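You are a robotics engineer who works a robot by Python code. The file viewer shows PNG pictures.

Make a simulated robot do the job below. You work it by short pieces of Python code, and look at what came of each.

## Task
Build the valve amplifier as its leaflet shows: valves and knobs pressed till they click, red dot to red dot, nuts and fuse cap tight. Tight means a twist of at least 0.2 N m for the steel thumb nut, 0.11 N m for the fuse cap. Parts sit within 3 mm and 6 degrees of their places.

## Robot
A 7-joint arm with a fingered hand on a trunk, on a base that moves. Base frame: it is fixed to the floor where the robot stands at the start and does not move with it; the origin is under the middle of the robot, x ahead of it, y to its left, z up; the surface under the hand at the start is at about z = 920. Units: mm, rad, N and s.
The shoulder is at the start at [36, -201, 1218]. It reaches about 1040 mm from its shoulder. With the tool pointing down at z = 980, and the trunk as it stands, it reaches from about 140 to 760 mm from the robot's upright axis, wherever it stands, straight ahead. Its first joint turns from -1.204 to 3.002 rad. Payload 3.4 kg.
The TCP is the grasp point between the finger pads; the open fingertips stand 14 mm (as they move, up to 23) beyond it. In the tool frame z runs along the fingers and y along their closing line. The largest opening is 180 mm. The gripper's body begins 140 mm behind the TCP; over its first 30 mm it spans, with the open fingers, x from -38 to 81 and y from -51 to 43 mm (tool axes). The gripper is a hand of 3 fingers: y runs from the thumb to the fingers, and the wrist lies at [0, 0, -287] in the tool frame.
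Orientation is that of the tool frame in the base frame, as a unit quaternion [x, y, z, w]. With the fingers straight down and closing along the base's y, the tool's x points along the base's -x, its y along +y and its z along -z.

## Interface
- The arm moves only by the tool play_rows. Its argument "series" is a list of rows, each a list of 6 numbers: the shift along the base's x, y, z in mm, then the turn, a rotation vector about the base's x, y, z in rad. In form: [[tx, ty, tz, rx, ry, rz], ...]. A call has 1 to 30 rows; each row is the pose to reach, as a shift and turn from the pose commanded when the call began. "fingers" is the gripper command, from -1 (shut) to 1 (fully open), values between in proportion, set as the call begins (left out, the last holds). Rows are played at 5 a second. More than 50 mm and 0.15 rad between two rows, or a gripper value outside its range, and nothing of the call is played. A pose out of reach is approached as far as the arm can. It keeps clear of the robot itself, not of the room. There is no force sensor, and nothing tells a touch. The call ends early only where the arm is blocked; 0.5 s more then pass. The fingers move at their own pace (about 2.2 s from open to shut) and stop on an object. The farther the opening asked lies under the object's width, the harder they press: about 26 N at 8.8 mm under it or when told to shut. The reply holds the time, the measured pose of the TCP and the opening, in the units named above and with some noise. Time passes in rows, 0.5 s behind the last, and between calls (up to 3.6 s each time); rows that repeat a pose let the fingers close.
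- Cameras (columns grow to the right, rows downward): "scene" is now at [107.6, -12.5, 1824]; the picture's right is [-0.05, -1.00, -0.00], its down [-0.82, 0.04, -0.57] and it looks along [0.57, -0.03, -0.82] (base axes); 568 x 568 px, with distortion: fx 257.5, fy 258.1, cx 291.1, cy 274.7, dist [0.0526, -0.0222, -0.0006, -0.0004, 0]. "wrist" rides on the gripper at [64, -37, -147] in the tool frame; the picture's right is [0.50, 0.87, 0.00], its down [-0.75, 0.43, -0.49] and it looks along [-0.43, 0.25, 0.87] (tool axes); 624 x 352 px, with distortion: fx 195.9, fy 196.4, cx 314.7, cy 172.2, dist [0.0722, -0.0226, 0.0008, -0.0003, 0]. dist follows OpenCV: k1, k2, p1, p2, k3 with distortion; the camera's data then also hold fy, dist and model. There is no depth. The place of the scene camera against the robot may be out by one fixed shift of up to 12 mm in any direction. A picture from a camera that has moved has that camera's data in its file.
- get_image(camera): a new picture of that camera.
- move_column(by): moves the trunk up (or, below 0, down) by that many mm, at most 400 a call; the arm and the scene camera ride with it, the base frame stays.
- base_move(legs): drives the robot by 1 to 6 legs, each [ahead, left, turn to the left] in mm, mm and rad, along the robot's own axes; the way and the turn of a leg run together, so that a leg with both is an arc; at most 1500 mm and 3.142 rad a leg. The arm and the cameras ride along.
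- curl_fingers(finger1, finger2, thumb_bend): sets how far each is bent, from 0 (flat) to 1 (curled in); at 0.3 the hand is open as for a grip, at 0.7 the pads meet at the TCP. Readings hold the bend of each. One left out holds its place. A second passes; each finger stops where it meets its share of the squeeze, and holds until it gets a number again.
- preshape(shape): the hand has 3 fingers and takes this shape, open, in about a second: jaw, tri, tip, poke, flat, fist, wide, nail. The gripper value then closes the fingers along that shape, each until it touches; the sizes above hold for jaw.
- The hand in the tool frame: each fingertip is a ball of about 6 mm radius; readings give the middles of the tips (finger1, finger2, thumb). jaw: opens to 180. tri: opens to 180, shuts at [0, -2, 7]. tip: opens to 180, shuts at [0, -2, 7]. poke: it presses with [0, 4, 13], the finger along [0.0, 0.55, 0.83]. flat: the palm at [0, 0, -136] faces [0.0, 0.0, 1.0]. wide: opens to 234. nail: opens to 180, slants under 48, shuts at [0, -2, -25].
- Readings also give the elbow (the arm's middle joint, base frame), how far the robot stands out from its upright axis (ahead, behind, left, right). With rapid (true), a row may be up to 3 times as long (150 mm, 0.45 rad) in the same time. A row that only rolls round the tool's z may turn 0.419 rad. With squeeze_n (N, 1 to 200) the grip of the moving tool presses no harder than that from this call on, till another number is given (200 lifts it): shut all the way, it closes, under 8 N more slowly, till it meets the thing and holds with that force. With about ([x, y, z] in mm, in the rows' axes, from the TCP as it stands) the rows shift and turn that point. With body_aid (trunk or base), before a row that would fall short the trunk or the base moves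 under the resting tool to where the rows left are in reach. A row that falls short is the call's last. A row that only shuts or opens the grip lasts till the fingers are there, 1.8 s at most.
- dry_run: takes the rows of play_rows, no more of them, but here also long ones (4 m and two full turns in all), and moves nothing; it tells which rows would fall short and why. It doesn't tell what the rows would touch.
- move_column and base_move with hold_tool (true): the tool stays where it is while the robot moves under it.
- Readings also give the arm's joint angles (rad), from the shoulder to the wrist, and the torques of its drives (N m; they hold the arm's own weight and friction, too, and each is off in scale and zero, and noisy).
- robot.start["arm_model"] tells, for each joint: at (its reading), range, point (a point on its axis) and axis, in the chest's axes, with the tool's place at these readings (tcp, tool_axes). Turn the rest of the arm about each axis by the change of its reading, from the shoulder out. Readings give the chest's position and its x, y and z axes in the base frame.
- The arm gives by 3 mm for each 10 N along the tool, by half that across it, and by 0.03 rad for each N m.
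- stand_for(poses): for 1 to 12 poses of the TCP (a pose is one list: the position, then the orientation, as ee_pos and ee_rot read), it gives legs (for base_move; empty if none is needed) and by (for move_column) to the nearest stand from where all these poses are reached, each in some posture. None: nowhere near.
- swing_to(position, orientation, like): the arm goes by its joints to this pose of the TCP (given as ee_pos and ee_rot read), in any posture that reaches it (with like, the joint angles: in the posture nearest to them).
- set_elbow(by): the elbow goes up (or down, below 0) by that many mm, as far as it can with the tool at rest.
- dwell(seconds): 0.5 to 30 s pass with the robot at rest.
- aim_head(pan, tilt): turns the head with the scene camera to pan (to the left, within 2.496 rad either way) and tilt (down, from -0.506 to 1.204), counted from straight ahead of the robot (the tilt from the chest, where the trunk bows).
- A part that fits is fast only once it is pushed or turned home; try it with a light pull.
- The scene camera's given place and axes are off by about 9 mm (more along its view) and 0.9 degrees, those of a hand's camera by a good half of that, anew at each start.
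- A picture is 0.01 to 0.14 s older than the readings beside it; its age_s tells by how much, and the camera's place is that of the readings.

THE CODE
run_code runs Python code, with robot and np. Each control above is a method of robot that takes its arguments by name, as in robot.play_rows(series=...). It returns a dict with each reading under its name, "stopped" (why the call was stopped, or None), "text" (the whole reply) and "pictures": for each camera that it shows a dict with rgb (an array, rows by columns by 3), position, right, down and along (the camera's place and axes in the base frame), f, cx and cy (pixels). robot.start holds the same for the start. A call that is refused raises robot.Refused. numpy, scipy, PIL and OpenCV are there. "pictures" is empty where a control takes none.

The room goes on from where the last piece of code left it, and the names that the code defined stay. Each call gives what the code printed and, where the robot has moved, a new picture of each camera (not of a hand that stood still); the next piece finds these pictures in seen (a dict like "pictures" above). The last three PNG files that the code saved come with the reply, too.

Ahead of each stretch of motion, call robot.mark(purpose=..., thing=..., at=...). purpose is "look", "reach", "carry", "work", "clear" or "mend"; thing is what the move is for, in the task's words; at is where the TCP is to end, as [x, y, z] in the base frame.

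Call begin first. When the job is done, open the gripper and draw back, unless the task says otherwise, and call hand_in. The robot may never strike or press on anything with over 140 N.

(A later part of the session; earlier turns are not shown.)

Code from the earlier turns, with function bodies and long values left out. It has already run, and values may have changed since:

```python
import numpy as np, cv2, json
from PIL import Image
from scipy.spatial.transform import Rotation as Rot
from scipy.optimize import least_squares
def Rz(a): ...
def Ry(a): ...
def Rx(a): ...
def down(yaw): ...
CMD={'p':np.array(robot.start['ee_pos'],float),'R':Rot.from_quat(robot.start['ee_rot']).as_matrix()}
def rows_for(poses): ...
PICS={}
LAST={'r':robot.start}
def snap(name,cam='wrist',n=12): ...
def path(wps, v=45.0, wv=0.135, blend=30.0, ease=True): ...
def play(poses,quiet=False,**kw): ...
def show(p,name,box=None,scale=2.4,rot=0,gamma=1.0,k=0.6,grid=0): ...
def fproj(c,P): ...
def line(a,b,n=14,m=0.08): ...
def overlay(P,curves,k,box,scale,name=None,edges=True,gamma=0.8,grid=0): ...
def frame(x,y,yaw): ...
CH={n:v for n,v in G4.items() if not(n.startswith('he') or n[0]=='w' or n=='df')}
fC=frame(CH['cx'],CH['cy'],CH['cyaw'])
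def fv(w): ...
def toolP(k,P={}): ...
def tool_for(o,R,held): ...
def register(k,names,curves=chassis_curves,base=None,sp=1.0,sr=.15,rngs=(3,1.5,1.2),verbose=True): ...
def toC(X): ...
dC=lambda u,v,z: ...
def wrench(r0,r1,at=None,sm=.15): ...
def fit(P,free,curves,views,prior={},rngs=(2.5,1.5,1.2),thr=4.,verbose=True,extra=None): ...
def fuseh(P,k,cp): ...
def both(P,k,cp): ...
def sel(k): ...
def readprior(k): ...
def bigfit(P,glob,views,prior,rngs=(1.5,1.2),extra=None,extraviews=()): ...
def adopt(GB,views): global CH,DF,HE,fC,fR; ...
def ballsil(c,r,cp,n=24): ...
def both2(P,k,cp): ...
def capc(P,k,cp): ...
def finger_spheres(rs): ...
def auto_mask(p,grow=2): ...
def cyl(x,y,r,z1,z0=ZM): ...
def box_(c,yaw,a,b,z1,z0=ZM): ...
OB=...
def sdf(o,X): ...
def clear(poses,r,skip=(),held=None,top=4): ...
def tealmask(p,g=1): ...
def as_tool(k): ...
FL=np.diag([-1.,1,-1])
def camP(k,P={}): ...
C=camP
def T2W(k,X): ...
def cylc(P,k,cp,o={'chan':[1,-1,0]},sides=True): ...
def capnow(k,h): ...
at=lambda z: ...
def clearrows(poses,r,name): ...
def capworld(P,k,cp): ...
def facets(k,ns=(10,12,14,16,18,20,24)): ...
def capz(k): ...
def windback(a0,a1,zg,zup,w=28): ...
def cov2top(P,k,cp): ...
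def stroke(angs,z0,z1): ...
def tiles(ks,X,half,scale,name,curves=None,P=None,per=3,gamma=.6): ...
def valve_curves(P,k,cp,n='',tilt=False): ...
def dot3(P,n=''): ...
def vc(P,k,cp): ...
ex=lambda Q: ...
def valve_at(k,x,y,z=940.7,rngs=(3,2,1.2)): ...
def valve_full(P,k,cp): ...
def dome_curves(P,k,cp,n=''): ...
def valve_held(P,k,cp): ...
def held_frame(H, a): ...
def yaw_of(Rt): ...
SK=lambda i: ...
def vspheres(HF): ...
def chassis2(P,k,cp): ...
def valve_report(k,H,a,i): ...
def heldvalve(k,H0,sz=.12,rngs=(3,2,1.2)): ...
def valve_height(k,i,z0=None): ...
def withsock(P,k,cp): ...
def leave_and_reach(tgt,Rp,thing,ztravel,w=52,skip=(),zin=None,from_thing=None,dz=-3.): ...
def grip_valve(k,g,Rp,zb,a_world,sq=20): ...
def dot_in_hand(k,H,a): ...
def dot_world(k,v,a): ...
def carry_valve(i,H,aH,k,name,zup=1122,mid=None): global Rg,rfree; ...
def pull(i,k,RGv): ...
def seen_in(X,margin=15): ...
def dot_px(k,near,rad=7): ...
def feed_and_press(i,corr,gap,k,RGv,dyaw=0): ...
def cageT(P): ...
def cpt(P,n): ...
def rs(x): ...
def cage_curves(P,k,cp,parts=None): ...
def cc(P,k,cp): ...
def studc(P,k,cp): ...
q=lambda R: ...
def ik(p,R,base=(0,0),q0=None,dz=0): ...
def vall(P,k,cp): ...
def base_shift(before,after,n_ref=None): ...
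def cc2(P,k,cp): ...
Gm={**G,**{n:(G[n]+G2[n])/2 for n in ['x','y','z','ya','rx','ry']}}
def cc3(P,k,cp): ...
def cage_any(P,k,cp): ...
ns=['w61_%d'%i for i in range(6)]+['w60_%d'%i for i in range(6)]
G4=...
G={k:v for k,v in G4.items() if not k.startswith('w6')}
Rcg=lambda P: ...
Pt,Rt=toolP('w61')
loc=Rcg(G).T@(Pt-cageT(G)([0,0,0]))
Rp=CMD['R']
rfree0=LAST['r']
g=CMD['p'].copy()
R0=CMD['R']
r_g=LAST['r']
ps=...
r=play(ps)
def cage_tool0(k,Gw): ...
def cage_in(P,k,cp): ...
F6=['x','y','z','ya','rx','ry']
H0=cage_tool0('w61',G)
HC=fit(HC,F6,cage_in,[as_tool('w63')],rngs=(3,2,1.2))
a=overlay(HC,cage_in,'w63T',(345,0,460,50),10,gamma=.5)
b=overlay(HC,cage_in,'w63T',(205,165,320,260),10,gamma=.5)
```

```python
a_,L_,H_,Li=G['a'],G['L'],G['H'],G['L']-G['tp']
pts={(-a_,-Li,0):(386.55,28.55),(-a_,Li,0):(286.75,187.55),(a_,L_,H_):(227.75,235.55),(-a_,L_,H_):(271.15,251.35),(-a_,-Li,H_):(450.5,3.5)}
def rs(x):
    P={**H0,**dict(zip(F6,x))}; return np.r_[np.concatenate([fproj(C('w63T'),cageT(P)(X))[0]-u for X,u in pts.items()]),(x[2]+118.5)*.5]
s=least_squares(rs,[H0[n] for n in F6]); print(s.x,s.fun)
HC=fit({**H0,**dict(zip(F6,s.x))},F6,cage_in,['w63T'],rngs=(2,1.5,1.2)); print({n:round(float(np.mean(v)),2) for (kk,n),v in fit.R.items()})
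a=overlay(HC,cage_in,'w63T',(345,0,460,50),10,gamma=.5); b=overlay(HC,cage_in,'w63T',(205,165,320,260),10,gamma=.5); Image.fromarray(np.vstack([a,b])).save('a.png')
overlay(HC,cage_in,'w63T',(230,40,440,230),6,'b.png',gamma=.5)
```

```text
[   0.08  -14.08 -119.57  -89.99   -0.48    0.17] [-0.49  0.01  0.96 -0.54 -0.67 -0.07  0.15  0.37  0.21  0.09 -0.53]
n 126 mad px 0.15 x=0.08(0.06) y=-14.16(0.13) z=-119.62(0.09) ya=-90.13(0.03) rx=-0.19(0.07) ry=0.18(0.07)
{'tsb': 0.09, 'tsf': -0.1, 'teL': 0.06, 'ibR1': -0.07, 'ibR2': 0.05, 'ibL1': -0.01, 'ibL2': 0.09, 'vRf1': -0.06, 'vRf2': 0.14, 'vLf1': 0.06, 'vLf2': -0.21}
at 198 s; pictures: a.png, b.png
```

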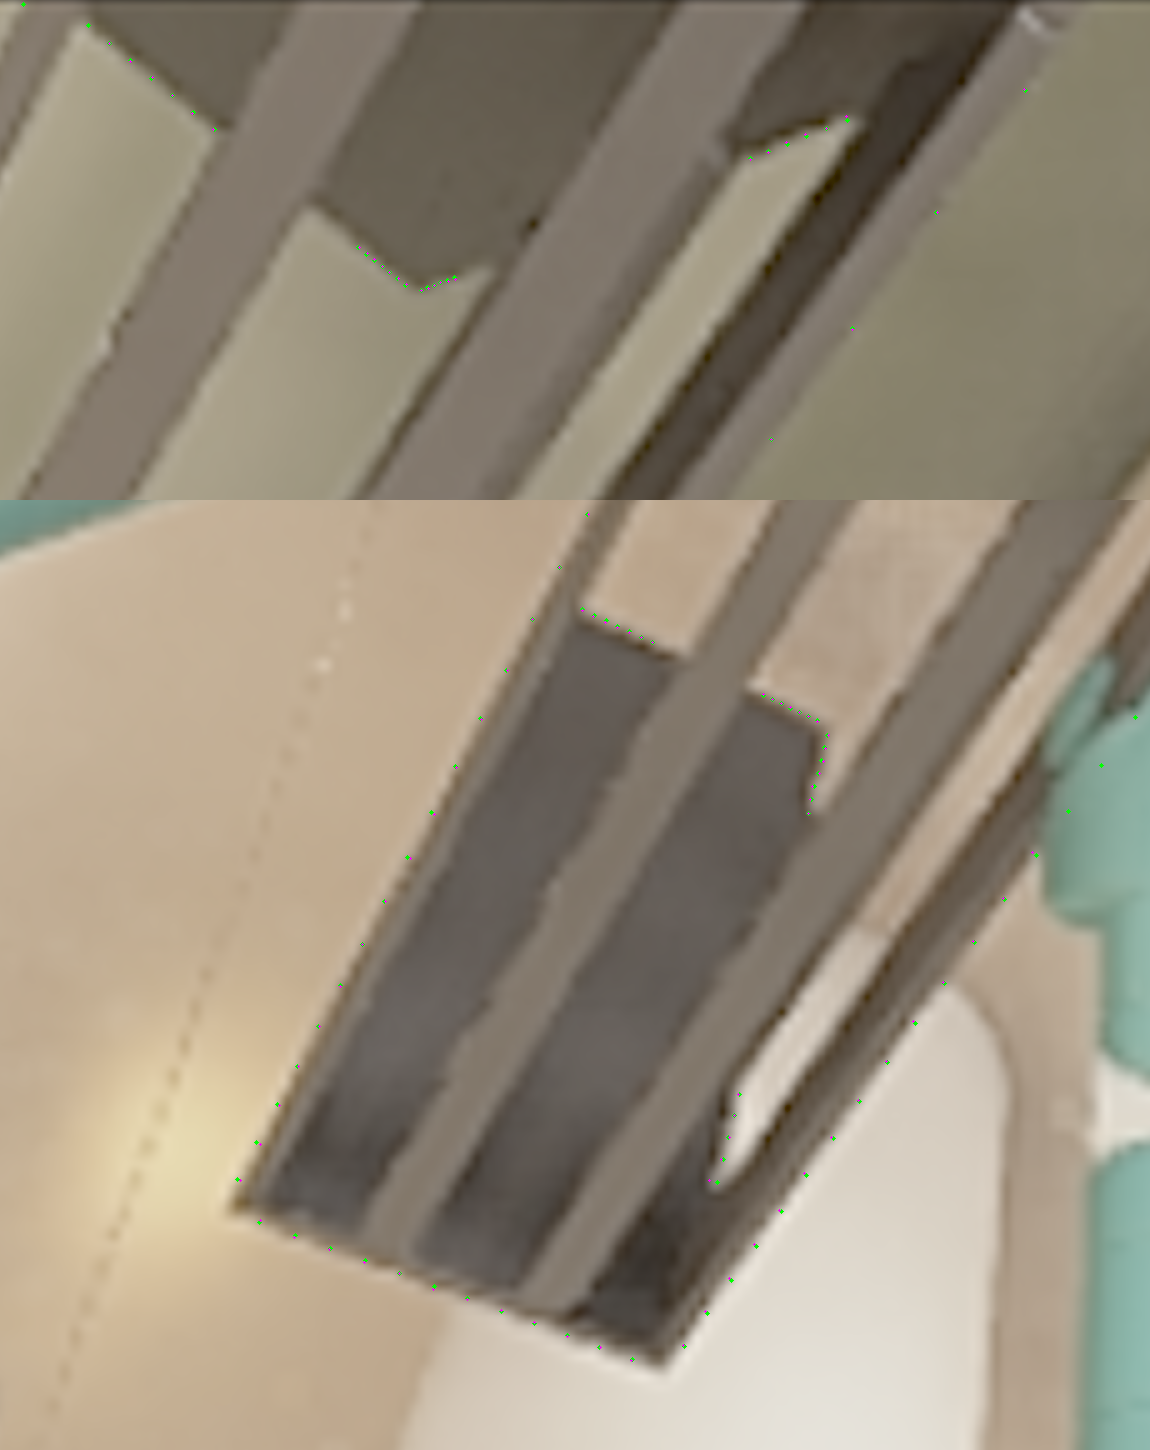

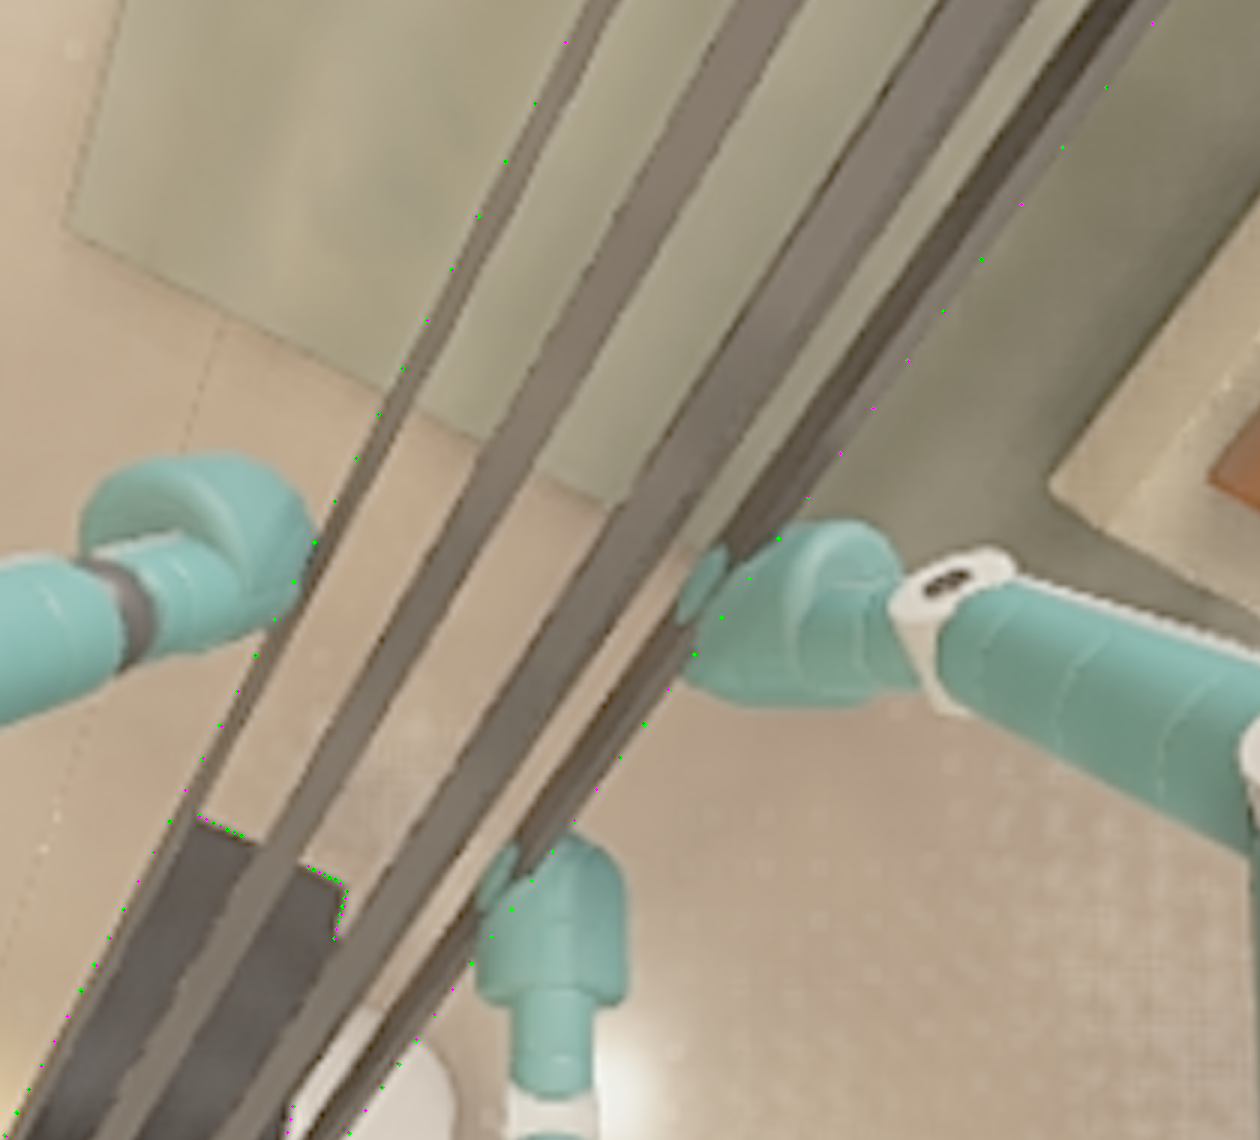

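```python
def cage_HF(P): return FL@np.array([P['x'],P['y'],P['z']]),FL@Rcg(P)
HF=cage_HF(HC); RCh=Rz(CH['cyaw']); Pg,Rg=tool_for(fC([0,0,CH['zc']+23]),RCh,HF); print(Pg,yaw_of(Rg))
cs=[]
for sv in(-1,1):
    for su in(-22,0,22):
        for z in(2,30,60,90,119): cs.append((su,sv*120.5,z,2.5))
        for v in(140,161): cs.append((su,sv*v,1,2))
for v in np.arange(-120,121,10):
    for su in(-23.4,23.4):
        for z in(43,79,110): cs.append((su,v,z,2))
cs=np.array(cs,float); held=np.c_[HF[0]+cs[:,:3]@HF[1].T,cs[:,3]]
OB.pop('cage',None); OB.pop('cagefeet',None)
B=np.array([1.2,-.8,-1.5]); top=np.r_[(Pg+B)[:2],1196]
wps=[(np.array([668,215,1190.]),down(85)),(top+dC(85,0,0),Rg),(top,Rg),(Pg+B+[0,0,6],Rg)]
ps=path(wps,v=36,wv=.1,blend=18)+[(Pg+B,Rg)]*4
clear(ps,[25,25,42],held=held,top=8)
print(robot.dry_run(series=rows_for(ps))['text'],len(ps))
```

```text
[ 441.63   95.43 1122.52] 87.30528129290059
clear [('v1', (3.9, 12)), ('v2', (3.9, 12)), ('v3', (3.9, 12)), ('v4', (3.9, 12)), ('sock1', (12.6, 17)), ('sock4', (13.6, 17)), ('chassis', (20.4, 14)), ('cover1', (28.7, 17))]
every row is in reach
fingertips at the last pose, as now bent (base frame): [[426.0, 75.0, 1117.0], [427.0, 117.0, 1118.0], [482.0, 94.0, 1116.0]] 18
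at 198 s; pictures: scene, wrist
```

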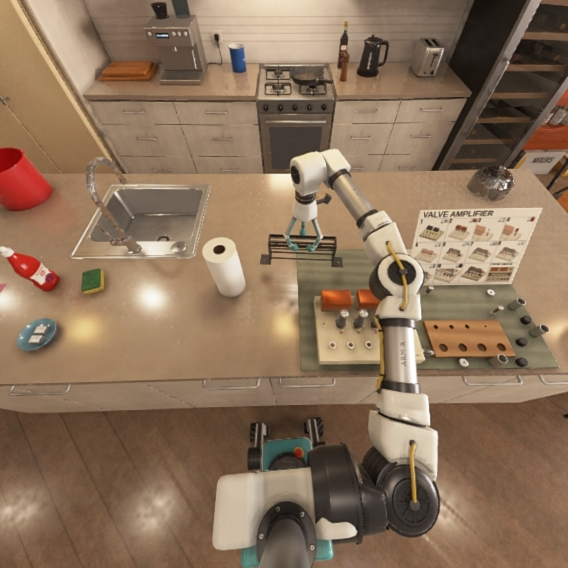

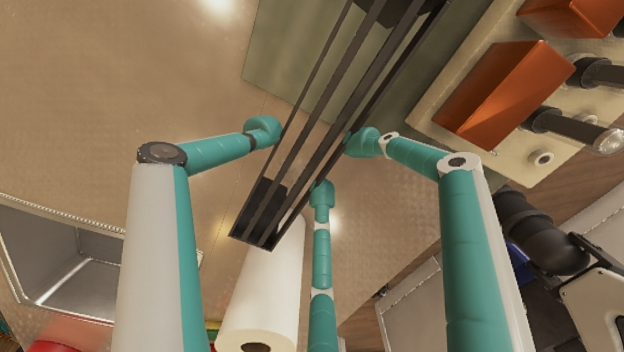

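```python
hov=np.r_[(Pg+B)[:2],1172]
wps=[(np.array([668,215,1190.]),down(85)),(top+dC(85,0,0),Rg),(top,Rg),(hov,Rg)]
ps=path(wps,v=36,wv=.1,blend=18)+[(hov,Rg)]*2
clear(ps,[25,25,42],held=held,top=3)
r=play(ps); auto_mask(snap('w64',n=20))
show(PICS['w64'],'a.png',scale=2.2,gamma=.7)
```

```text
clear [('v1', (11.1, 14)), ('v2', (11.8, 14)), ('v3', (11.8, 14))]
t 201.8 stop None tcp [ 443.69   99.17 1175.83] dp [0.86 4.53 3.83] drot [ 0.12  0.14 -0.17] w 58.0 bend [0.63, 0.63, 0.55]
   tips [[18.2, 17.7, 4.5], [-18.7, 18.7, 4.5], [0.0, -39.6, 7.0]] q [2.271, 1.127, -1.766, 1.791, -1.206, 1.89, 0.747] tau [16.14, -9.72, 10.25, -2.98, 0.93, -0.15, -0.06] roll [2.269, -3.665]
at 202 s; pictures: scene, wrist, a.png
```

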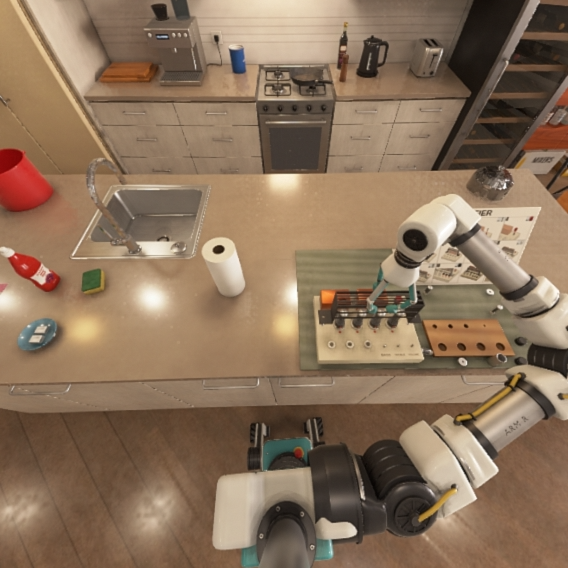

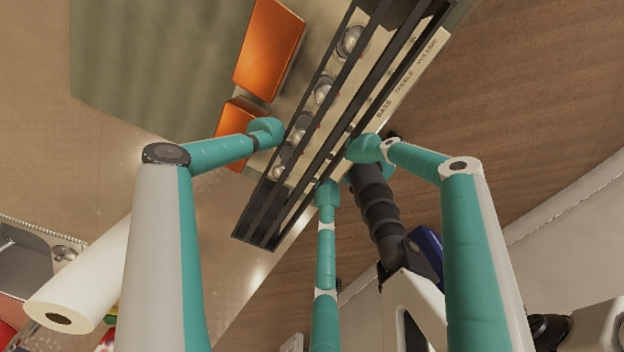

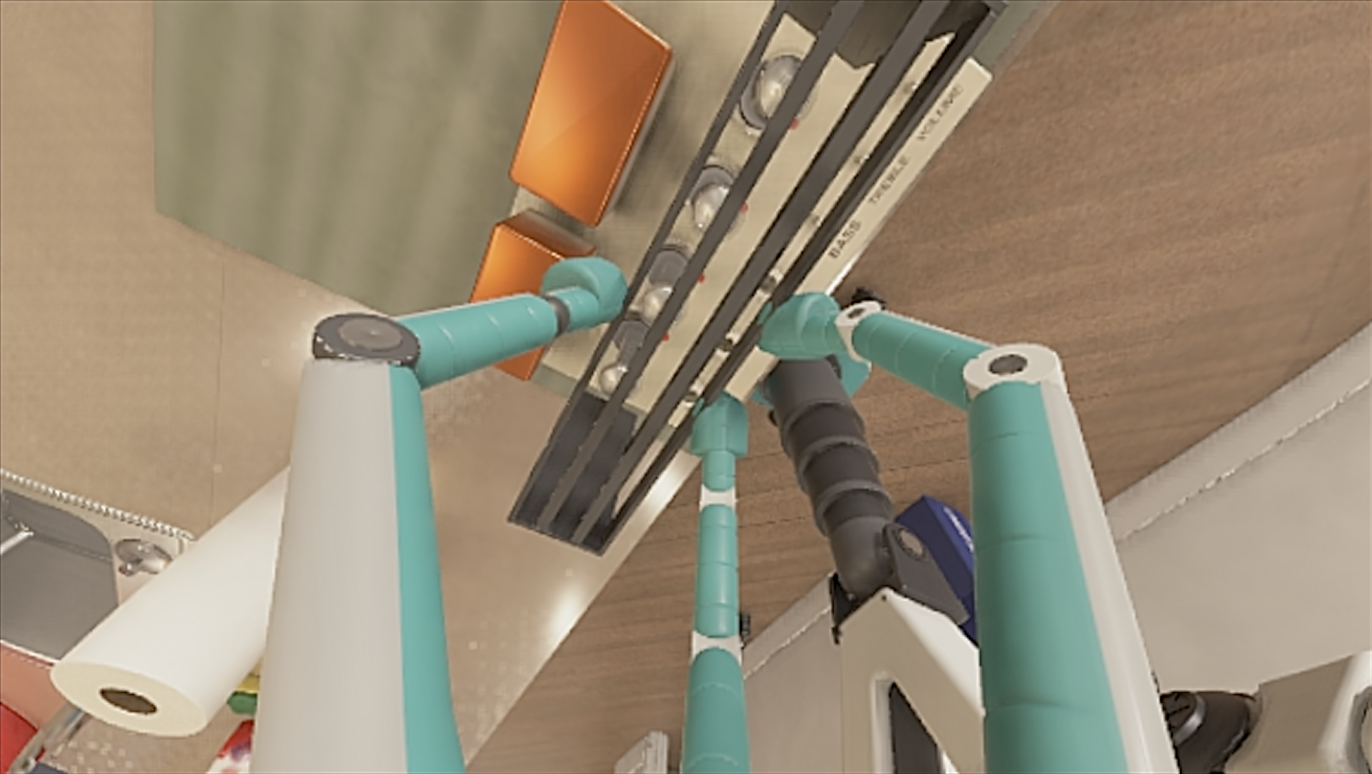

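```python
def cage_hand(k,H):
    a_,L_,H_,Li=G['a'],G['L'],G['H'],G['L']-G['tp']; tips=np.array(PICS[k]['read']['fingertips']); y=(tips[:2,1].mean()+tips[2,1])/2
    best=None
    for dy in (-1.5,0,1.5):
        h=fit({**H,'y':y+dy},F6,cage_in,[as_tool(k)],rngs=(2.5,1.5,1.2),verbose=False); r_=np.concatenate(list(fit.R.values())); sc=(np.abs(r_)<.45).sum()
        if best is None or sc>best[0]: best=(sc,h,len(r_),1.48*np.median(abs(r_)))
    h=fit(best[1],F6,cage_in,[k+'T'],rngs=(1.2,)); return h
HC=cage_hand('w64',HC)
overlay(HC,cage_in,'w64T',(220,0,470,260),5,'a.png',gamma=.6)
```

```text
n 130 mad px 0.19 x=0.54(0.06) y=-10.48(0.14) z=-119.76(0.09) ya=-90.10(0.03) rx=-0.31(0.07) ry=0.81(0.07)
at 202 s; pictures: a.png
```

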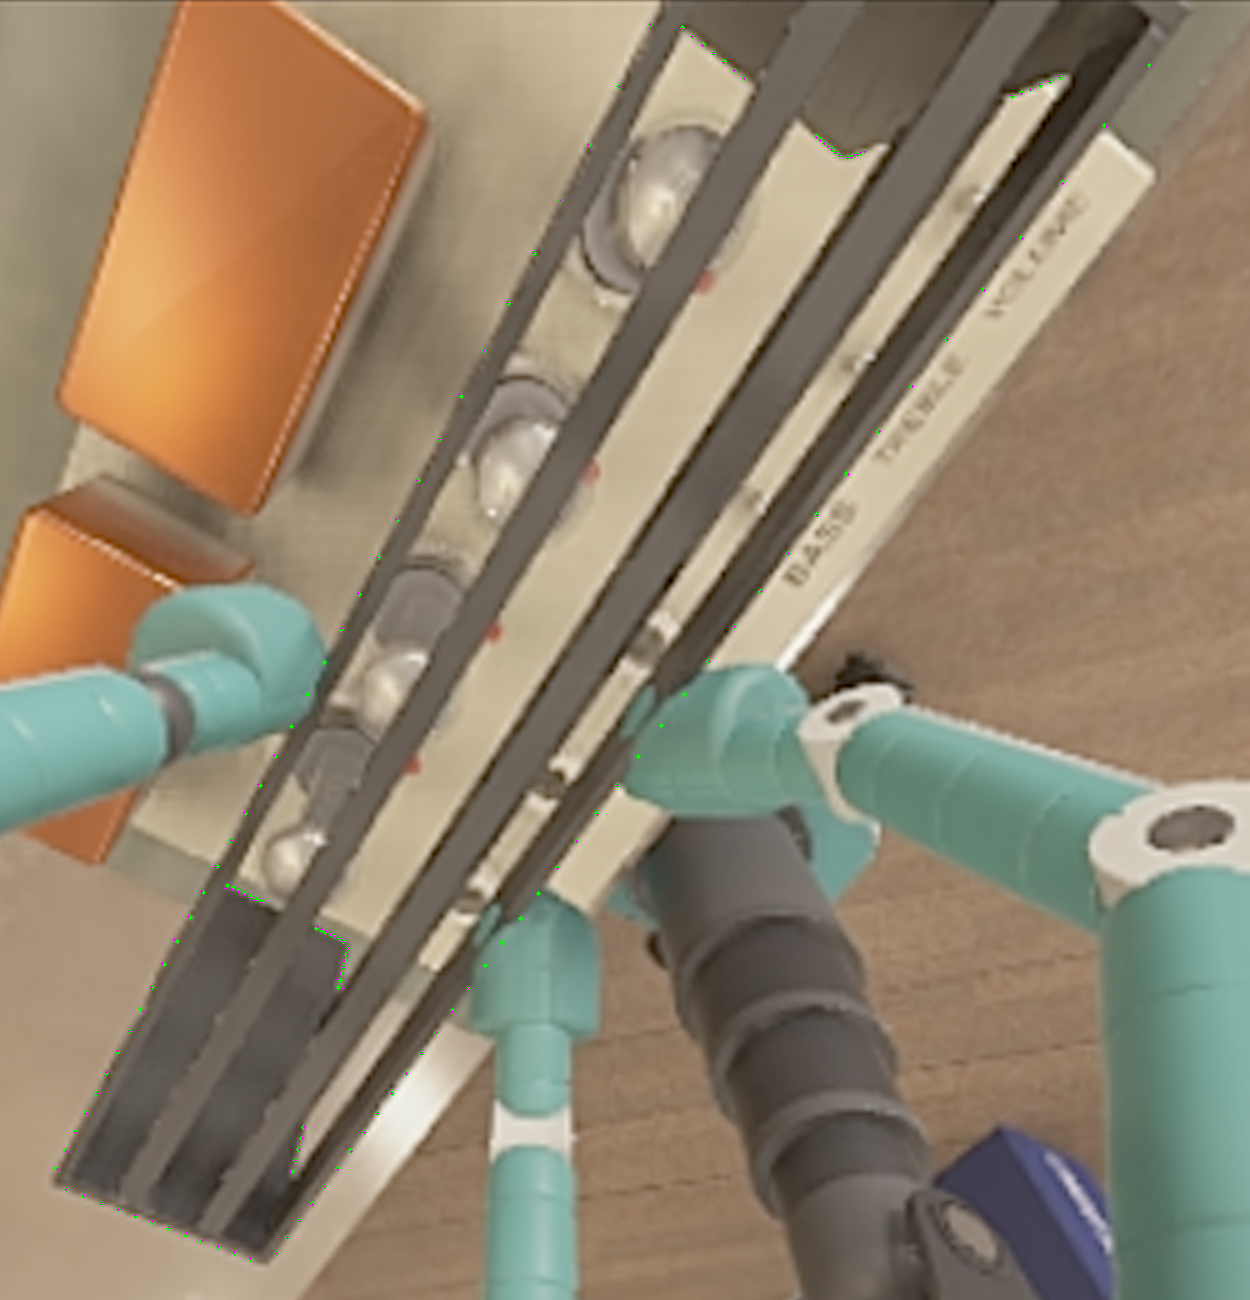

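```python
CV={'u1':82.,'v1':100.,'y1':0.,'u2':82.,'v2':-30.,'y2':0.,'ca':34.,'cb':48.,'cz':1037.}
def covers(P,k,cp):
    P={**CV,**P}; d={}
    for i in '12':
        o=fC([P['u'+i],P['v'+i],0]); f=frame(o[0],o[1],CH['cyaw']+P['y'+i]); a,b,z=P['ca'],P['cb'],P['cz']; c=Rz(-CH['cyaw'])@(cp-o); opt={'chan':[.6,0,-.6],'thr':3}
        if c[0]<a: d['k%sB'%i]=(f(line([a,-b+4,z],[a,b-4,z],12)),opt)
        if c[0]>-a: d['k%sF'%i]=(f(line([-a,-b+4,z],[-a,b-4,z],12)),opt)
        if c[1]<b: d['k%sL'%i]=(f(line([-a+4,b,z],[a-4,b,z],8)),opt)
        if c[1]>-b: d['k%sR'%i]=(f(line([-a+4,-b,z],[a-4,-b,z],8)),opt)
    return d
print(OB['cover1'],OB['cover2'])
CV['ca'],CV['cb']=OB['cover1'][3],OB['cover1'][4]
vs=['w20','w26','w30','w31','w40','w45','w48','w50c','w53','w57','w58d','w59']
CV=fit(CV,list(CV),covers,vs,rngs=(3,2,1.2))
print({k:round(float(np.median(np.abs(np.concatenate([v for (kk,n),v in fit.R.items() if kk==k] or [[0]])))),2) for k in vs})
def land(P,k,cp):
    d={n:v for n,v in chassis2(P,k,cp).items() if n[0] in 'cdt'}; d.update(covers({},k,cp)); return d
def darkmask(k,thr=100):
    p=PICS[k]; auto_mask(p); a=p['f32']; m=((a.mean(2)<thr)&(np.ptp(a,axis=2)<22)).astype(np.uint8); p['mask']=p['mask']|cv2.dilate(m,np.ones((3,3),np.uint8))
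darkmask('w64'); register('w64',['cF','cL','cR','k','d'],curves=land,sp=1.,sr=.12,rngs=(3,2,1.2))
print({n:(len(v),round(float(np.mean(v)),2)) for (kk,n),v in fit.R.items()})
overlay(register.P,register.cf,'w64',(200,0,470,230),5,'a.png',gamma=.6)
def cage_rep(k,H):
    HF=cage_HF(H); Pt,Rt=toolP(k); o=Pt+Rt@HF[0]; R=Rt@HF[1]
    e=[toC(o+R@[0,sv*148,0])-[0,sv*148,CH['zc']] for sv in(-1,1)]; print('hole-stud R',e[0],'L',e[1],'rot',np.degrees(Rot.from_matrix(RCh.T@R).as_rotvec()),'true-cmd',Pt-PICS[k]['cmd'][0]); return o,R
cage_rep('w64',HC)
```

```text
('b', array([543.01, 191.07]), -2.8243552657321285, 27.6, 50.6, 930.0, 1037) ('b', array([536.9 ,  61.22]), -2.8243552657321285, 27.6, 50.6, 930.0, 1037)
n 344 mad px 0.23 u1=81.96(0.05) v1=99.53(0.11) y1=-0.10(0.11) u2=82.98(0.05) v2=-29.27(0.04) y2=-0.11(0.09) ca=27.01(0.07) cb=50.39(0.04) cz=1038.98(0.08)
{'w20': 0.13, 'w26': 0.12, 'w30': 0.21, 'w31': 0.27, 'w40': 0.05, 'w45': 0.36, 'w48': 0.21, 'w50c': 0.2, 'w53': 0.27, 'w57': 0.25, 'w58d': 0.13, 'w59': 0.07}
n 75 mad px 0.16 w64_0=-0.32(0.30) w64_1=-0.91(0.23) w64_2=-1.26(0.19) w64_3=0.10(0.07) w64_4=-0.06(0.09) w64_5=0.02(0.05)
{'d1': (5, 0.04), 'd2': (5, 0.12), 'd3': (5, -0.12), 'd4': (5, 0.04), 'cF': (14, -0.04), 'cL': (8, -0.02), 'k1B': (5, 0.1), 'k1L': (4, 0.08), 'k2B': (11, -0.07), 'k2L': (8, 0.03), 'k2R': (5, 0.0)}
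hole-stud R [-2.58  3.8  74.61] L [-1.94  3.8  75.16] rot [ 0.11  0.71 -0.12] true-cmd [0.54 3.63 2.56]
at 202 s; pictures: a.png
```

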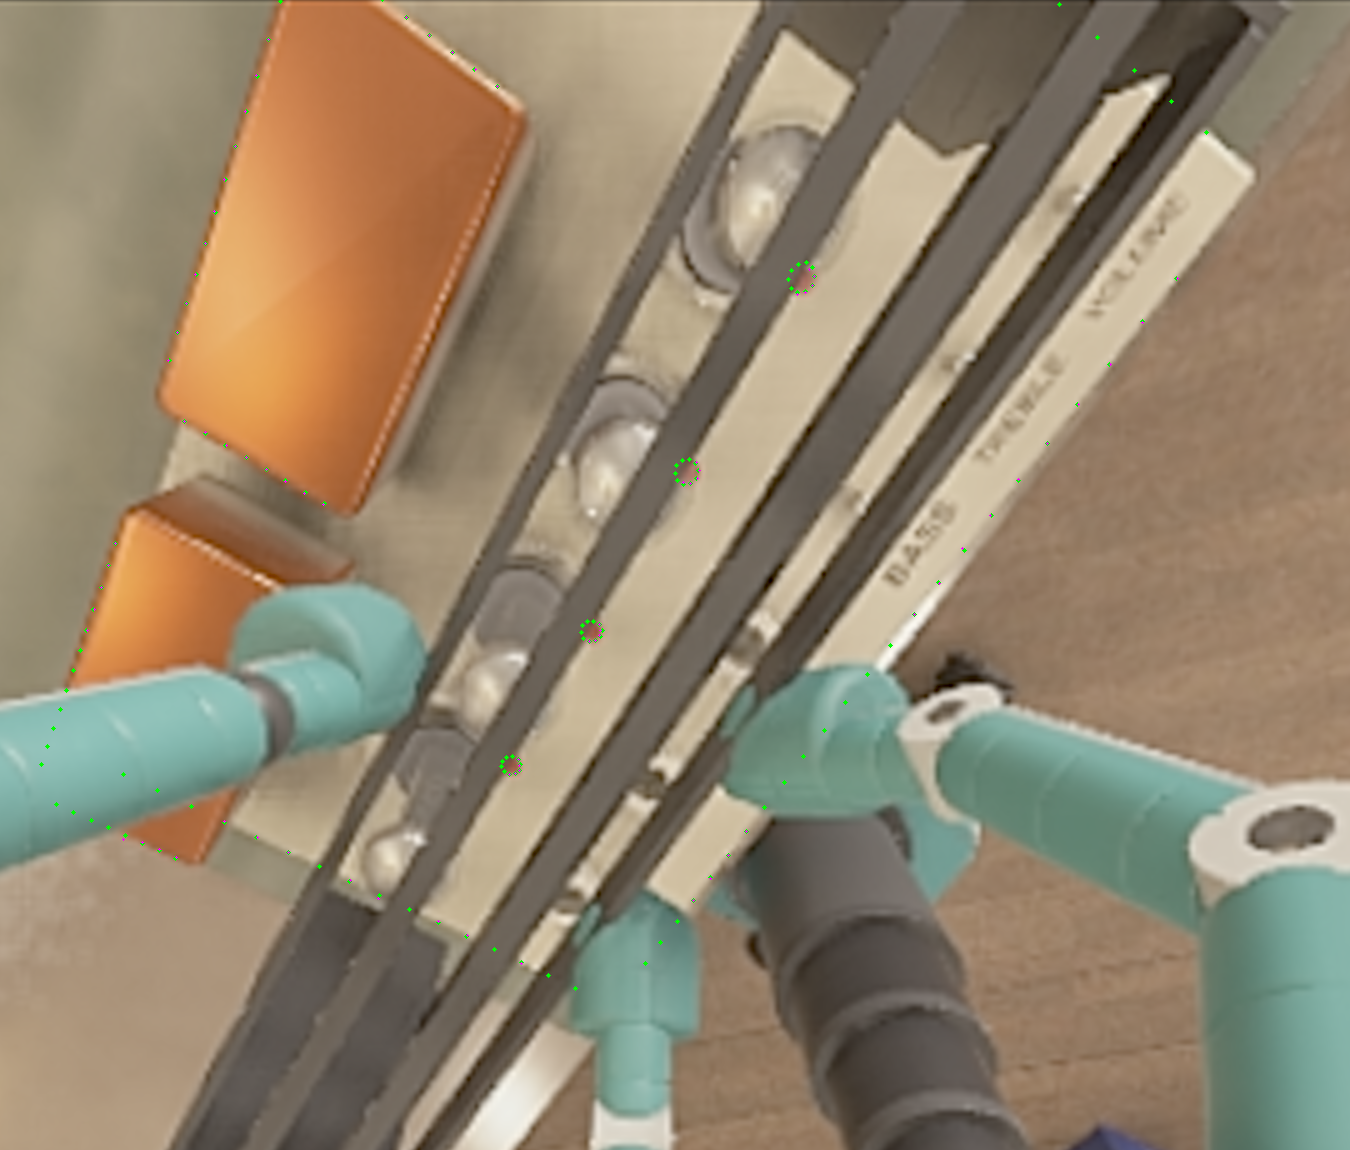

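```python
def cage_corr(k,H,h,gain=(1,1),gr=1.):
    o,R=cage_rep(k,H); Pt,Rt=toolP(k); dR=Rot.from_rotvec(Rot.from_matrix(RCh@R.T).as_rotvec()*gr).as_matrix()
    d=(fC([0,0,CH['zc']+h])-o)*np.r_[gain,1]; return CMD['p']+(dR@(Pt-o)-(Pt-o))+d,dR@CMD['R']
p,Rg=cage_corr('w64',HC,22,gain=(1,.7)); print(p-CMD['p'])
g=CMD['p'].copy(); ps=[(np.r_[p[:2],g[2]-6],Rg),(np.r_[p[:2],g[2]-20],Rg),(np.r_[p[:2],g[2]-38],Rg),(p+[0,0,3],Rg),(p,Rg),(p,Rg),(p,Rg)]
rfree=play(ps); snap('w65',n=20); darkmask('w65')
HC=cage_hand('w65',HC); register('w65',['cF','cL','cR','k','d'],curves=land,sp=1.,sr=.12,rngs=(3,2,1.2)); print({n:(len(v),round(float(np.mean(v)),2)) for (kk,n),v in fit.R.items()})
overlay(register.P,register.cf,'w65',(200,0,470,250),5,'a.png',gamma=.6); cage_rep('w65',HC);
```

```text
hole-stud R [-2.58  3.8  74.61] L [-1.94  3.8  75.16] rot [ 0.11  0.71 -0.12] true-cmd [0.54 3.63 2.56]
[  0.6   -2.46 -53.02]
t 203.5 stop None tcp [ 441.24   94.63 1121.88] dp [-2.2   2.46  2.91] drot [ 0.32  0.15 -0.01] w 56.9 bend [0.62, 0.62, 0.55]
   tips [[17.9, 17.5, 4.8], [-18.1, 18.2, 4.9], [0.0, -39.6, 7.0]] q [2.196, 1.194, -1.78, 1.885, -1.274, 1.805, 0.752] tau [16.27, -9.16, 10.85, -2.51, 0.97, -0.2, -0.07] roll [2.269, -3.665]
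n 126 mad px 0.25 x=-0.11(0.06) y=-10.28(0.14) z=-119.89(0.10) ya=-90.30(0.03) rx=-0.86(0.07) ry=0.82(0.07)
n 81 mad px 0.17 w65_0=-0.43(0.23) w65_1=-0.67(0.17) w65_2=-0.61(0.13) w65_3=0.13(0.06) w65_4=-0.09(0.09) w65_5=-0.00(0.04)
{'d1': (10, 0.1), 'd2': (10, -0.08), 'd3': (10, 0.13), 'd4': (5, -0.26), 'cF': (10, -0.09), 'cL': (6, -0.0), 'cR': (2, 0.04), 'k1B': (4, 0.08), 'k1L': (3, -0.13), 'k2B': (10, -0.06), 'k2L': (8, 0.01), 'k2R': (3, 0.08)}
hole-stud R [-3.47 -1.   22.45] L [-3.16 -1.   20.75] rot [-0.33  0.01 -0.06] true-cmd [-2.62  1.79  2.3 ]
at 204 s; pictures: scene, wrist, a.png
```

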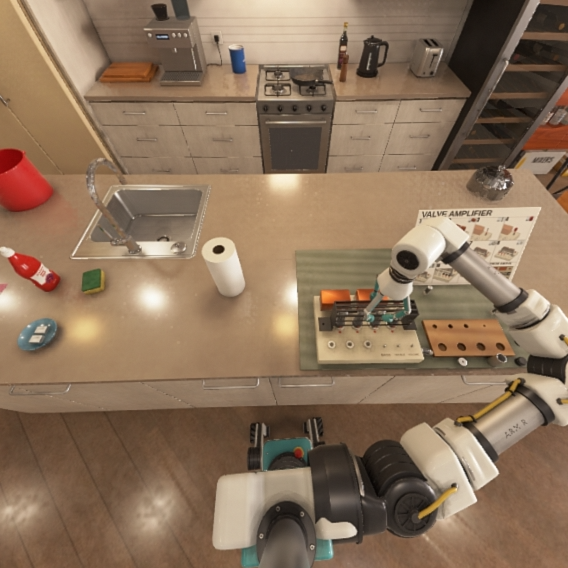

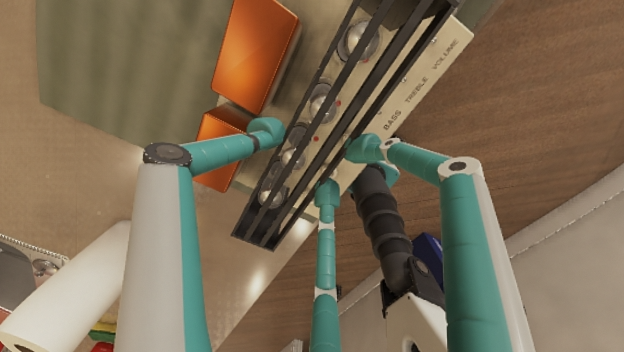

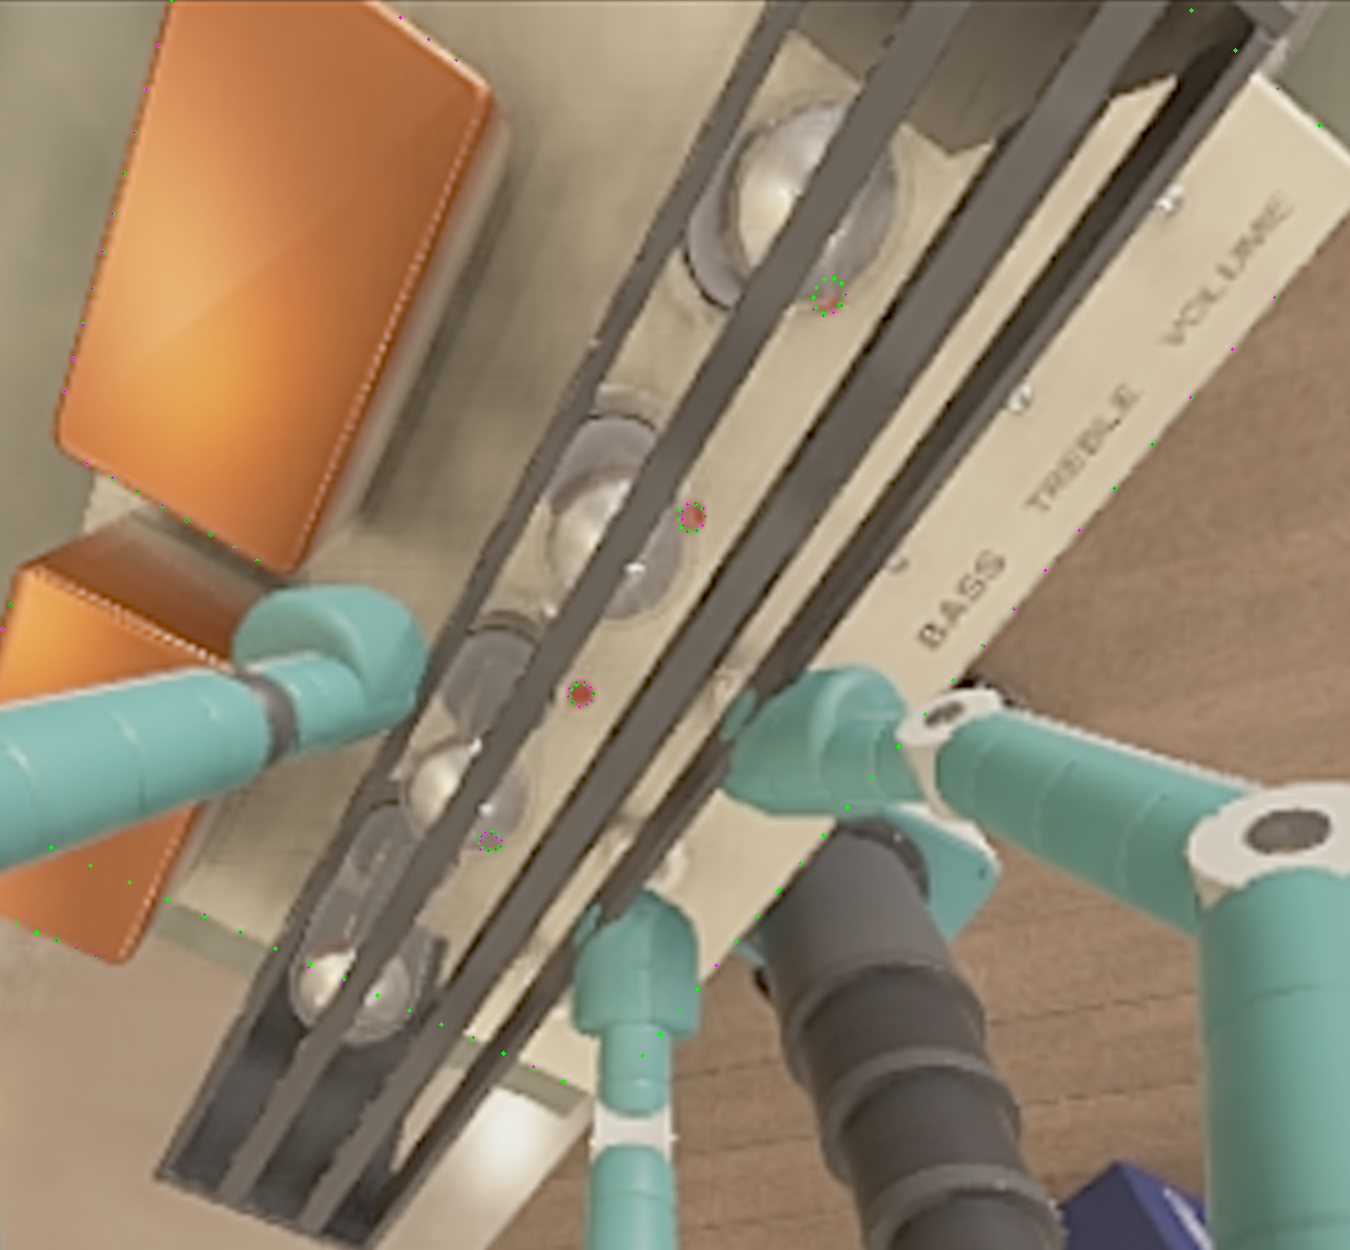

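```python
H64=cage_hand('w64',HC)
def cage_low(P,k,cp): return {n:v for n,v in cage_in(P,k,cp).items() if n not in('ibL1','ibL2')}
def cage_delta(k,Href,kref='w64'):
    # change of the cage in the hand between two pictures, from the same edges
    a=fit(Href,F6,cage_low,[kref+'T'],rngs=(1.2,1.2),verbose=False); b=fit(a,F6,cage_low,[as_tool(k)],rngs=(2,1.5,1.2),verbose=False)
    print('delta',{n:round(b[n]-a[n],2) for n in F6},{n:round(float(np.mean(v)),2) for (kk,n),v in fit.R.items()}); return {**Href,**{n:Href[n]+b[n]-a[n] for n in F6}}
HC=cage_delta('w65',H64); cage_rep('w65',HC)
snap('s65','scene',n=30)
show(PICS['s65'],'a.png',(305,295,435,350),10,gamma=.6,grid=10)
```

```text
n 130 mad px 0.19 x=0.54(0.06) y=-10.48(0.14) z=-119.76(0.09) ya=-90.11(0.03) rx=-0.31(0.07) ry=0.81(0.07)
delta {'x': -0.65, 'y': 0.17, 'z': -0.13, 'ya': -0.19, 'rx': -0.55, 'ry': -0.0} {'tsb': -0.2, 'tsf': 0.18, 'teL': -0.24, 'ibR1': 0.12, 'ibR2': 0.15, 'vRf1': -0.03, 'vRf2': 0.15, 'vLf1': -0.21, 'vLf2': 0.06}
hole-stud R [-3.44 -0.99 22.45] L [-3.13 -1.   20.75] rot [-0.33 -0.   -0.06] true-cmd [-2.62  1.79  2.3 ]
at 204 s; pictures: a.png
```

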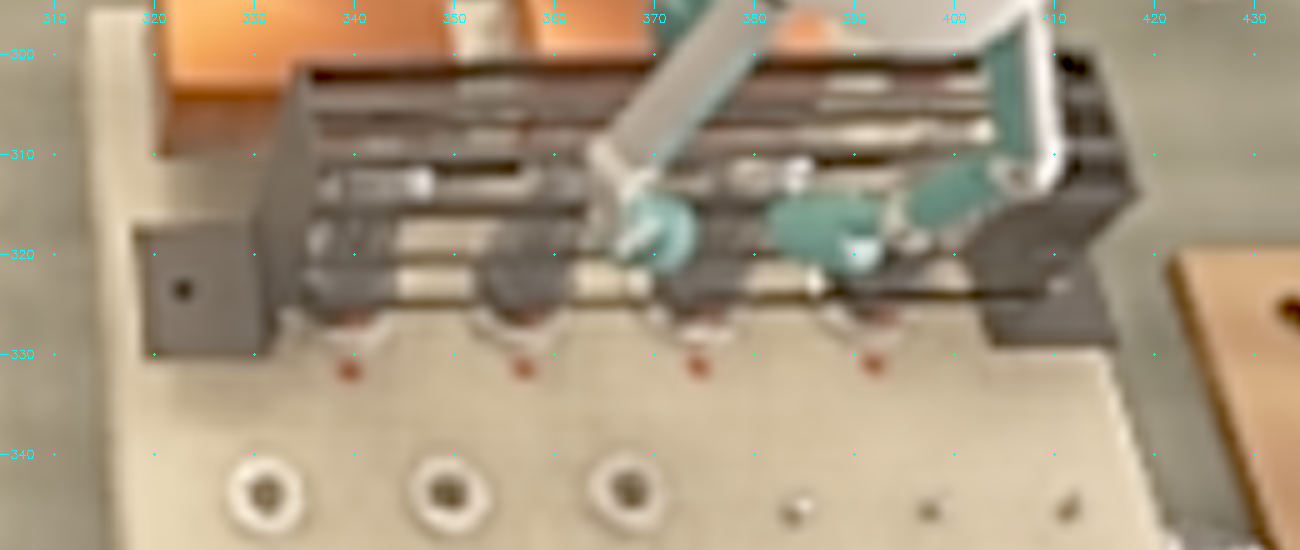

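```python
rows=[]
for k in('w64T','w65T'):
    rows.append(np.hstack([overlay(H64,cage_in,k,(350,0,460,45),7,gamma=.5,edges=False),overlay(H64,cage_in,k,(222,213,292,258),7,gamma=.5,edges=False)]))
Image.fromarray(np.vstack(rows)).save('a.png')
for k in('w64T','w65T'):
    fit(H64,['z'],cage_low,[k],{'z':(H64['z'],.001)},rngs=(1.5,),verbose=False); print({n:round(float(np.median(v)),2) for (kk,n),v in fit.R.items()})
    print(np.round(fit.R[k,'tsb'],1)); print(np.round(fit.R[k,'tsf'],1))
```

```text
{'tsb': -0.16, 'tsf': 0.11, 'teL': -0.19, 'ibR1': 0.08, 'ibR2': 0.09, 'vRf1': 0.02, 'vRf2': 0.1, 'vLf1': 0.11, 'vLf2': 0.11}
[ 0.   0.1 -0.2 -0.1 -0.2 -0.2  0.1 -0.5 -0.1 -0.3 -0.2 -0.2 -0.2 -0.1 -0.1 -0.3 -0.2  0.1 -0.3 -0.5 -0.5 -0.6 -0.5 -0.2  0.6 -0.  -0.2 -0.2  0.3  0.2  0.1
  0.3  0.5]
[ 0.5  0.4  0.1  0.3  0.3  0.2  0.1  0.2  0.3  0.1  0.1  0.2  0.   0.1 -0.   0.1  0.   0.1  0.   0.1  0.   0.1 -0.  -0.1 -0.   0.2  0.1  0.1  0.   0.2  0.
 -0.1  0.1]
{'tsb': 0.06, 'tsf': -0.05, 'teL': -1.02, 'ibR1': -0.89, 'ibR2': -0.99, 'vRf1': -0.15, 'vRf2': -0.99, 'vLf1': 0.04, 'vLf2': -0.01}
[ 0.9  0.9  0.5  0.5  0.7  0.3  0.6 -0.2  0.4  0.2  0.2  0.   0.4 -0.1 -0.  -0.5 -0.3  0.1 -0.5 -0.6 -0.9 -0.6 -0.6 -0.6  0.3 -0.3 -0.2 -0.   0.2  0.1 -0.1
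  0.1  0.1]
[-0.3 -0.4 -0.4  1.5  1.5  1.4  1.1  1.2  1.2  0.9  0.8  0.9  0.6  0.7  0.5  0.4  0.1  0.3 -0.2 -0.1 -0.2 -0.1 -0.  -0.2 -0.3 -0.2 -0.3 -0.3 -0.3 -0.3 -0.3
 -0.5 -0.6]
at 204 s; pictures: a.png
```

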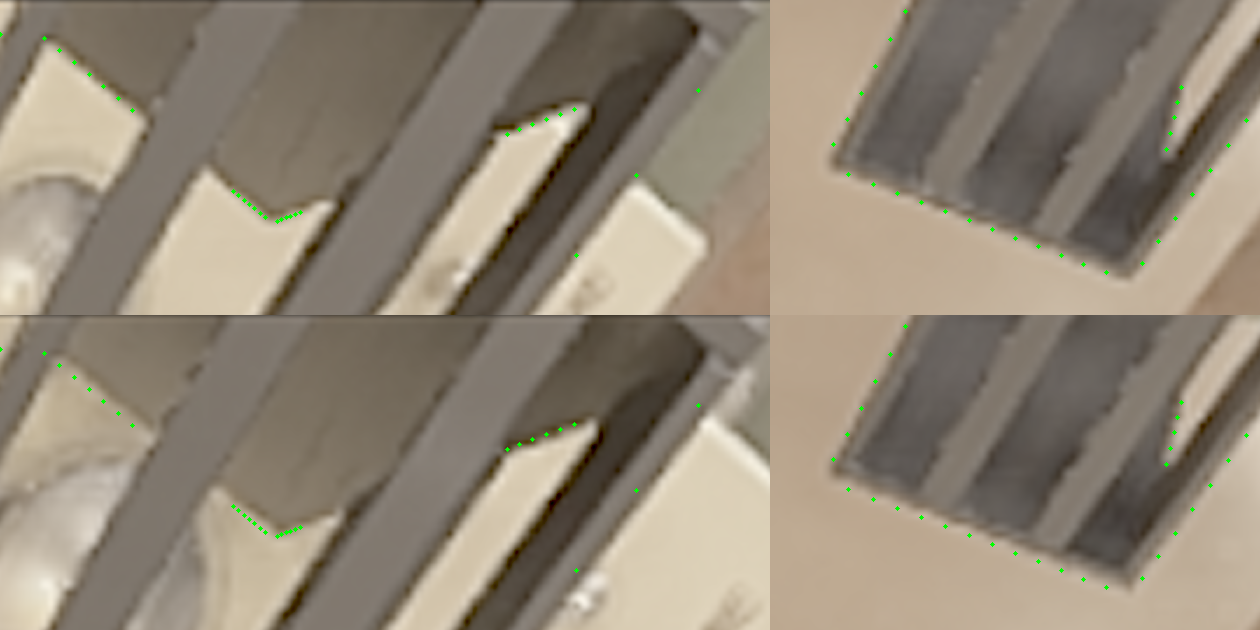

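```python
p,Rg=cage_corr('w65',HC,19.8,gain=(.9,.9)); print(p-CMD['p'])
rfree=play([(p,Rg)]*3); snap('w66',n=20); darkmask('w66')
HC=cage_delta('w66',HC,'w65'); register('w66',['cF','cL','cR','k','d'],curves=land,sp=1.,sr=.12,rngs=(3,2,1.2)); cage_rep('w66',HC);
```

```text
hole-stud R [-3.44 -0.99 22.45] L [-3.13 -1.   20.75] rot [-0.33 -0.   -0.06] true-cmd [-2.62  1.79  2.3 ]
[ 2.97  0.05 -1.81]
t 204.7 stop None tcp [ 444.73   94.6  1120.13] dp [-1.67  2.38  2.96] drot [-0.03  0.1  -0.09] w 56.9 bend [0.62, 0.62, 0.55]
   tips [[17.1, 18.8, 4.3], [-18.1, 18.2, 4.9], [-0.1, -39.3, 6.9]] q [2.189, 1.19, -1.78, 1.878, -1.279, 1.801, 0.747] tau [15.83, -7.81, 10.49, -2.21, 0.85, -0.15, -0.1] roll [2.269, -3.665]
delta {'x': 0.15, 'y': 0.9, 'z': 0.3, 'ya': -0.12, 'rx': -0.05, 'ry': 0.32} {'tsb': -0.27, 'tsf': 0.26, 'teL': -0.29, 'ibR1': 0.23, 'ibR2': 0.22, 'vRf1': 0.08, 'vRf2': 0.2, 'vLf1': 0.2, 'vLf2': -0.03}
n 70 mad px 0.20 w66_0=-0.71(0.23) w66_1=-1.01(0.17) w66_2=-0.58(0.14) w66_3=0.11(0.07) w66_4=-0.06(0.09) w66_5=-0.01(0.05)
hole-stud R [-1.41 -1.13 21.24] L [-0.35 -1.14 19.1 ] rot [-0.41  0.28 -0.21] true-cmd [-2.38  1.37  2.37]
at 205 s; pictures: scene, wrist
```

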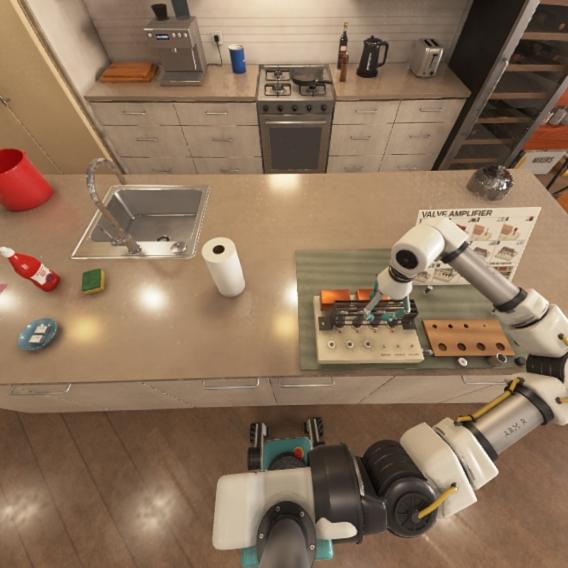

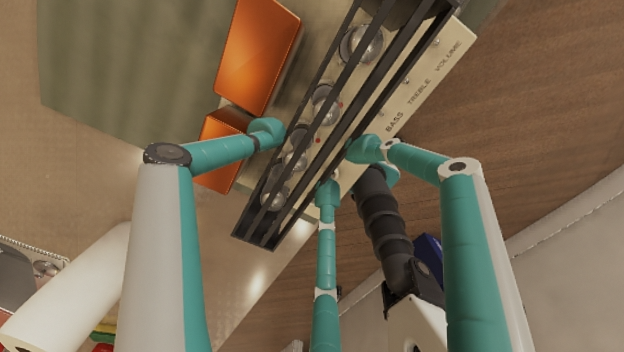

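```python
p,Rg=cage_corr('w66',HC,19.5,gain=(1.1,1.)); print(p-CMD['p'])
r=play([(p-[0,0,z],Rg) for z in (0,1,3.5,6,8.5,8.5)]); print('F',wrench(rfree,r,fC([0,0,990]),sm=.6)[0]); snap('w67',n=20); darkmask('w67')
HC=cage_delta('w67',HC,'w66'); register('w67',['cF','cL','cR','k','d'],curves=land,sp=1.,sr=.12,rngs=(3,2,1.2)); cage_rep('w67',HC)
snap('s67','scene',n=30); show(PICS['s67'],'a.png',(305,295,435,350),10,gamma=.6,grid=10);
```

```text
hole-stud R [-1.41 -1.13 21.24] L [-0.35 -1.14 19.1 ] rot [-0.41  0.28 -0.21] true-cmd [-2.38  1.37  2.37]
[ 0.41  0.21 -0.74]
t 206.1 stop None tcp [ 446.06   93.91 1109.62] dp [-0.75  1.48  1.69] drot [0.07 0.05 0.18] w 57.1 bend [0.62, 0.62, 0.55]
   tips [[18.3, 18.5, 3.7], [-17.9, 19.1, 5.1], [-0.1, -39.3, 6.9]] q [2.169, 1.204, -1.782, 1.89, -1.293, 1.775, 0.733] tau [15.75, -7.86, 10.81, -2.4, 0.78, -0.36, -0.14] roll [2.269, -3.665]
F [-0.61 -0.06 -0.19 -0.05 -0.04 -0.04]
delta {'x': -0.38, 'y': 0.4, 'z': -0.13, 'ya': -0.04, 'rx': -0.08, 'ry': 0.06} {'tsb': -0.28, 'tsf': 0.21, 'teL': -0.3, 'ibR1': 0.18, 'ibR2': 0.36, 'vRf1': -0.01, 'vRf2': 0.18, 'vLf1': 0.02, 'vLf2': -0.01}
n 79 mad px 0.17 w67_0=-0.50(0.20) w67_1=-0.83(0.15) w67_2=-0.59(0.12) w67_3=0.17(0.06) w67_4=0.00(0.08) w67_5=0.02(0.04)
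hole-stud R [ 1.49 -0.65  9.37] L [ 0.13 -0.66  9.78] rot [0.08 0.08 0.26] true-cmd [-1.25  0.65  1.1 ]
at 206 s; pictures: scene, wrist, a.png
```

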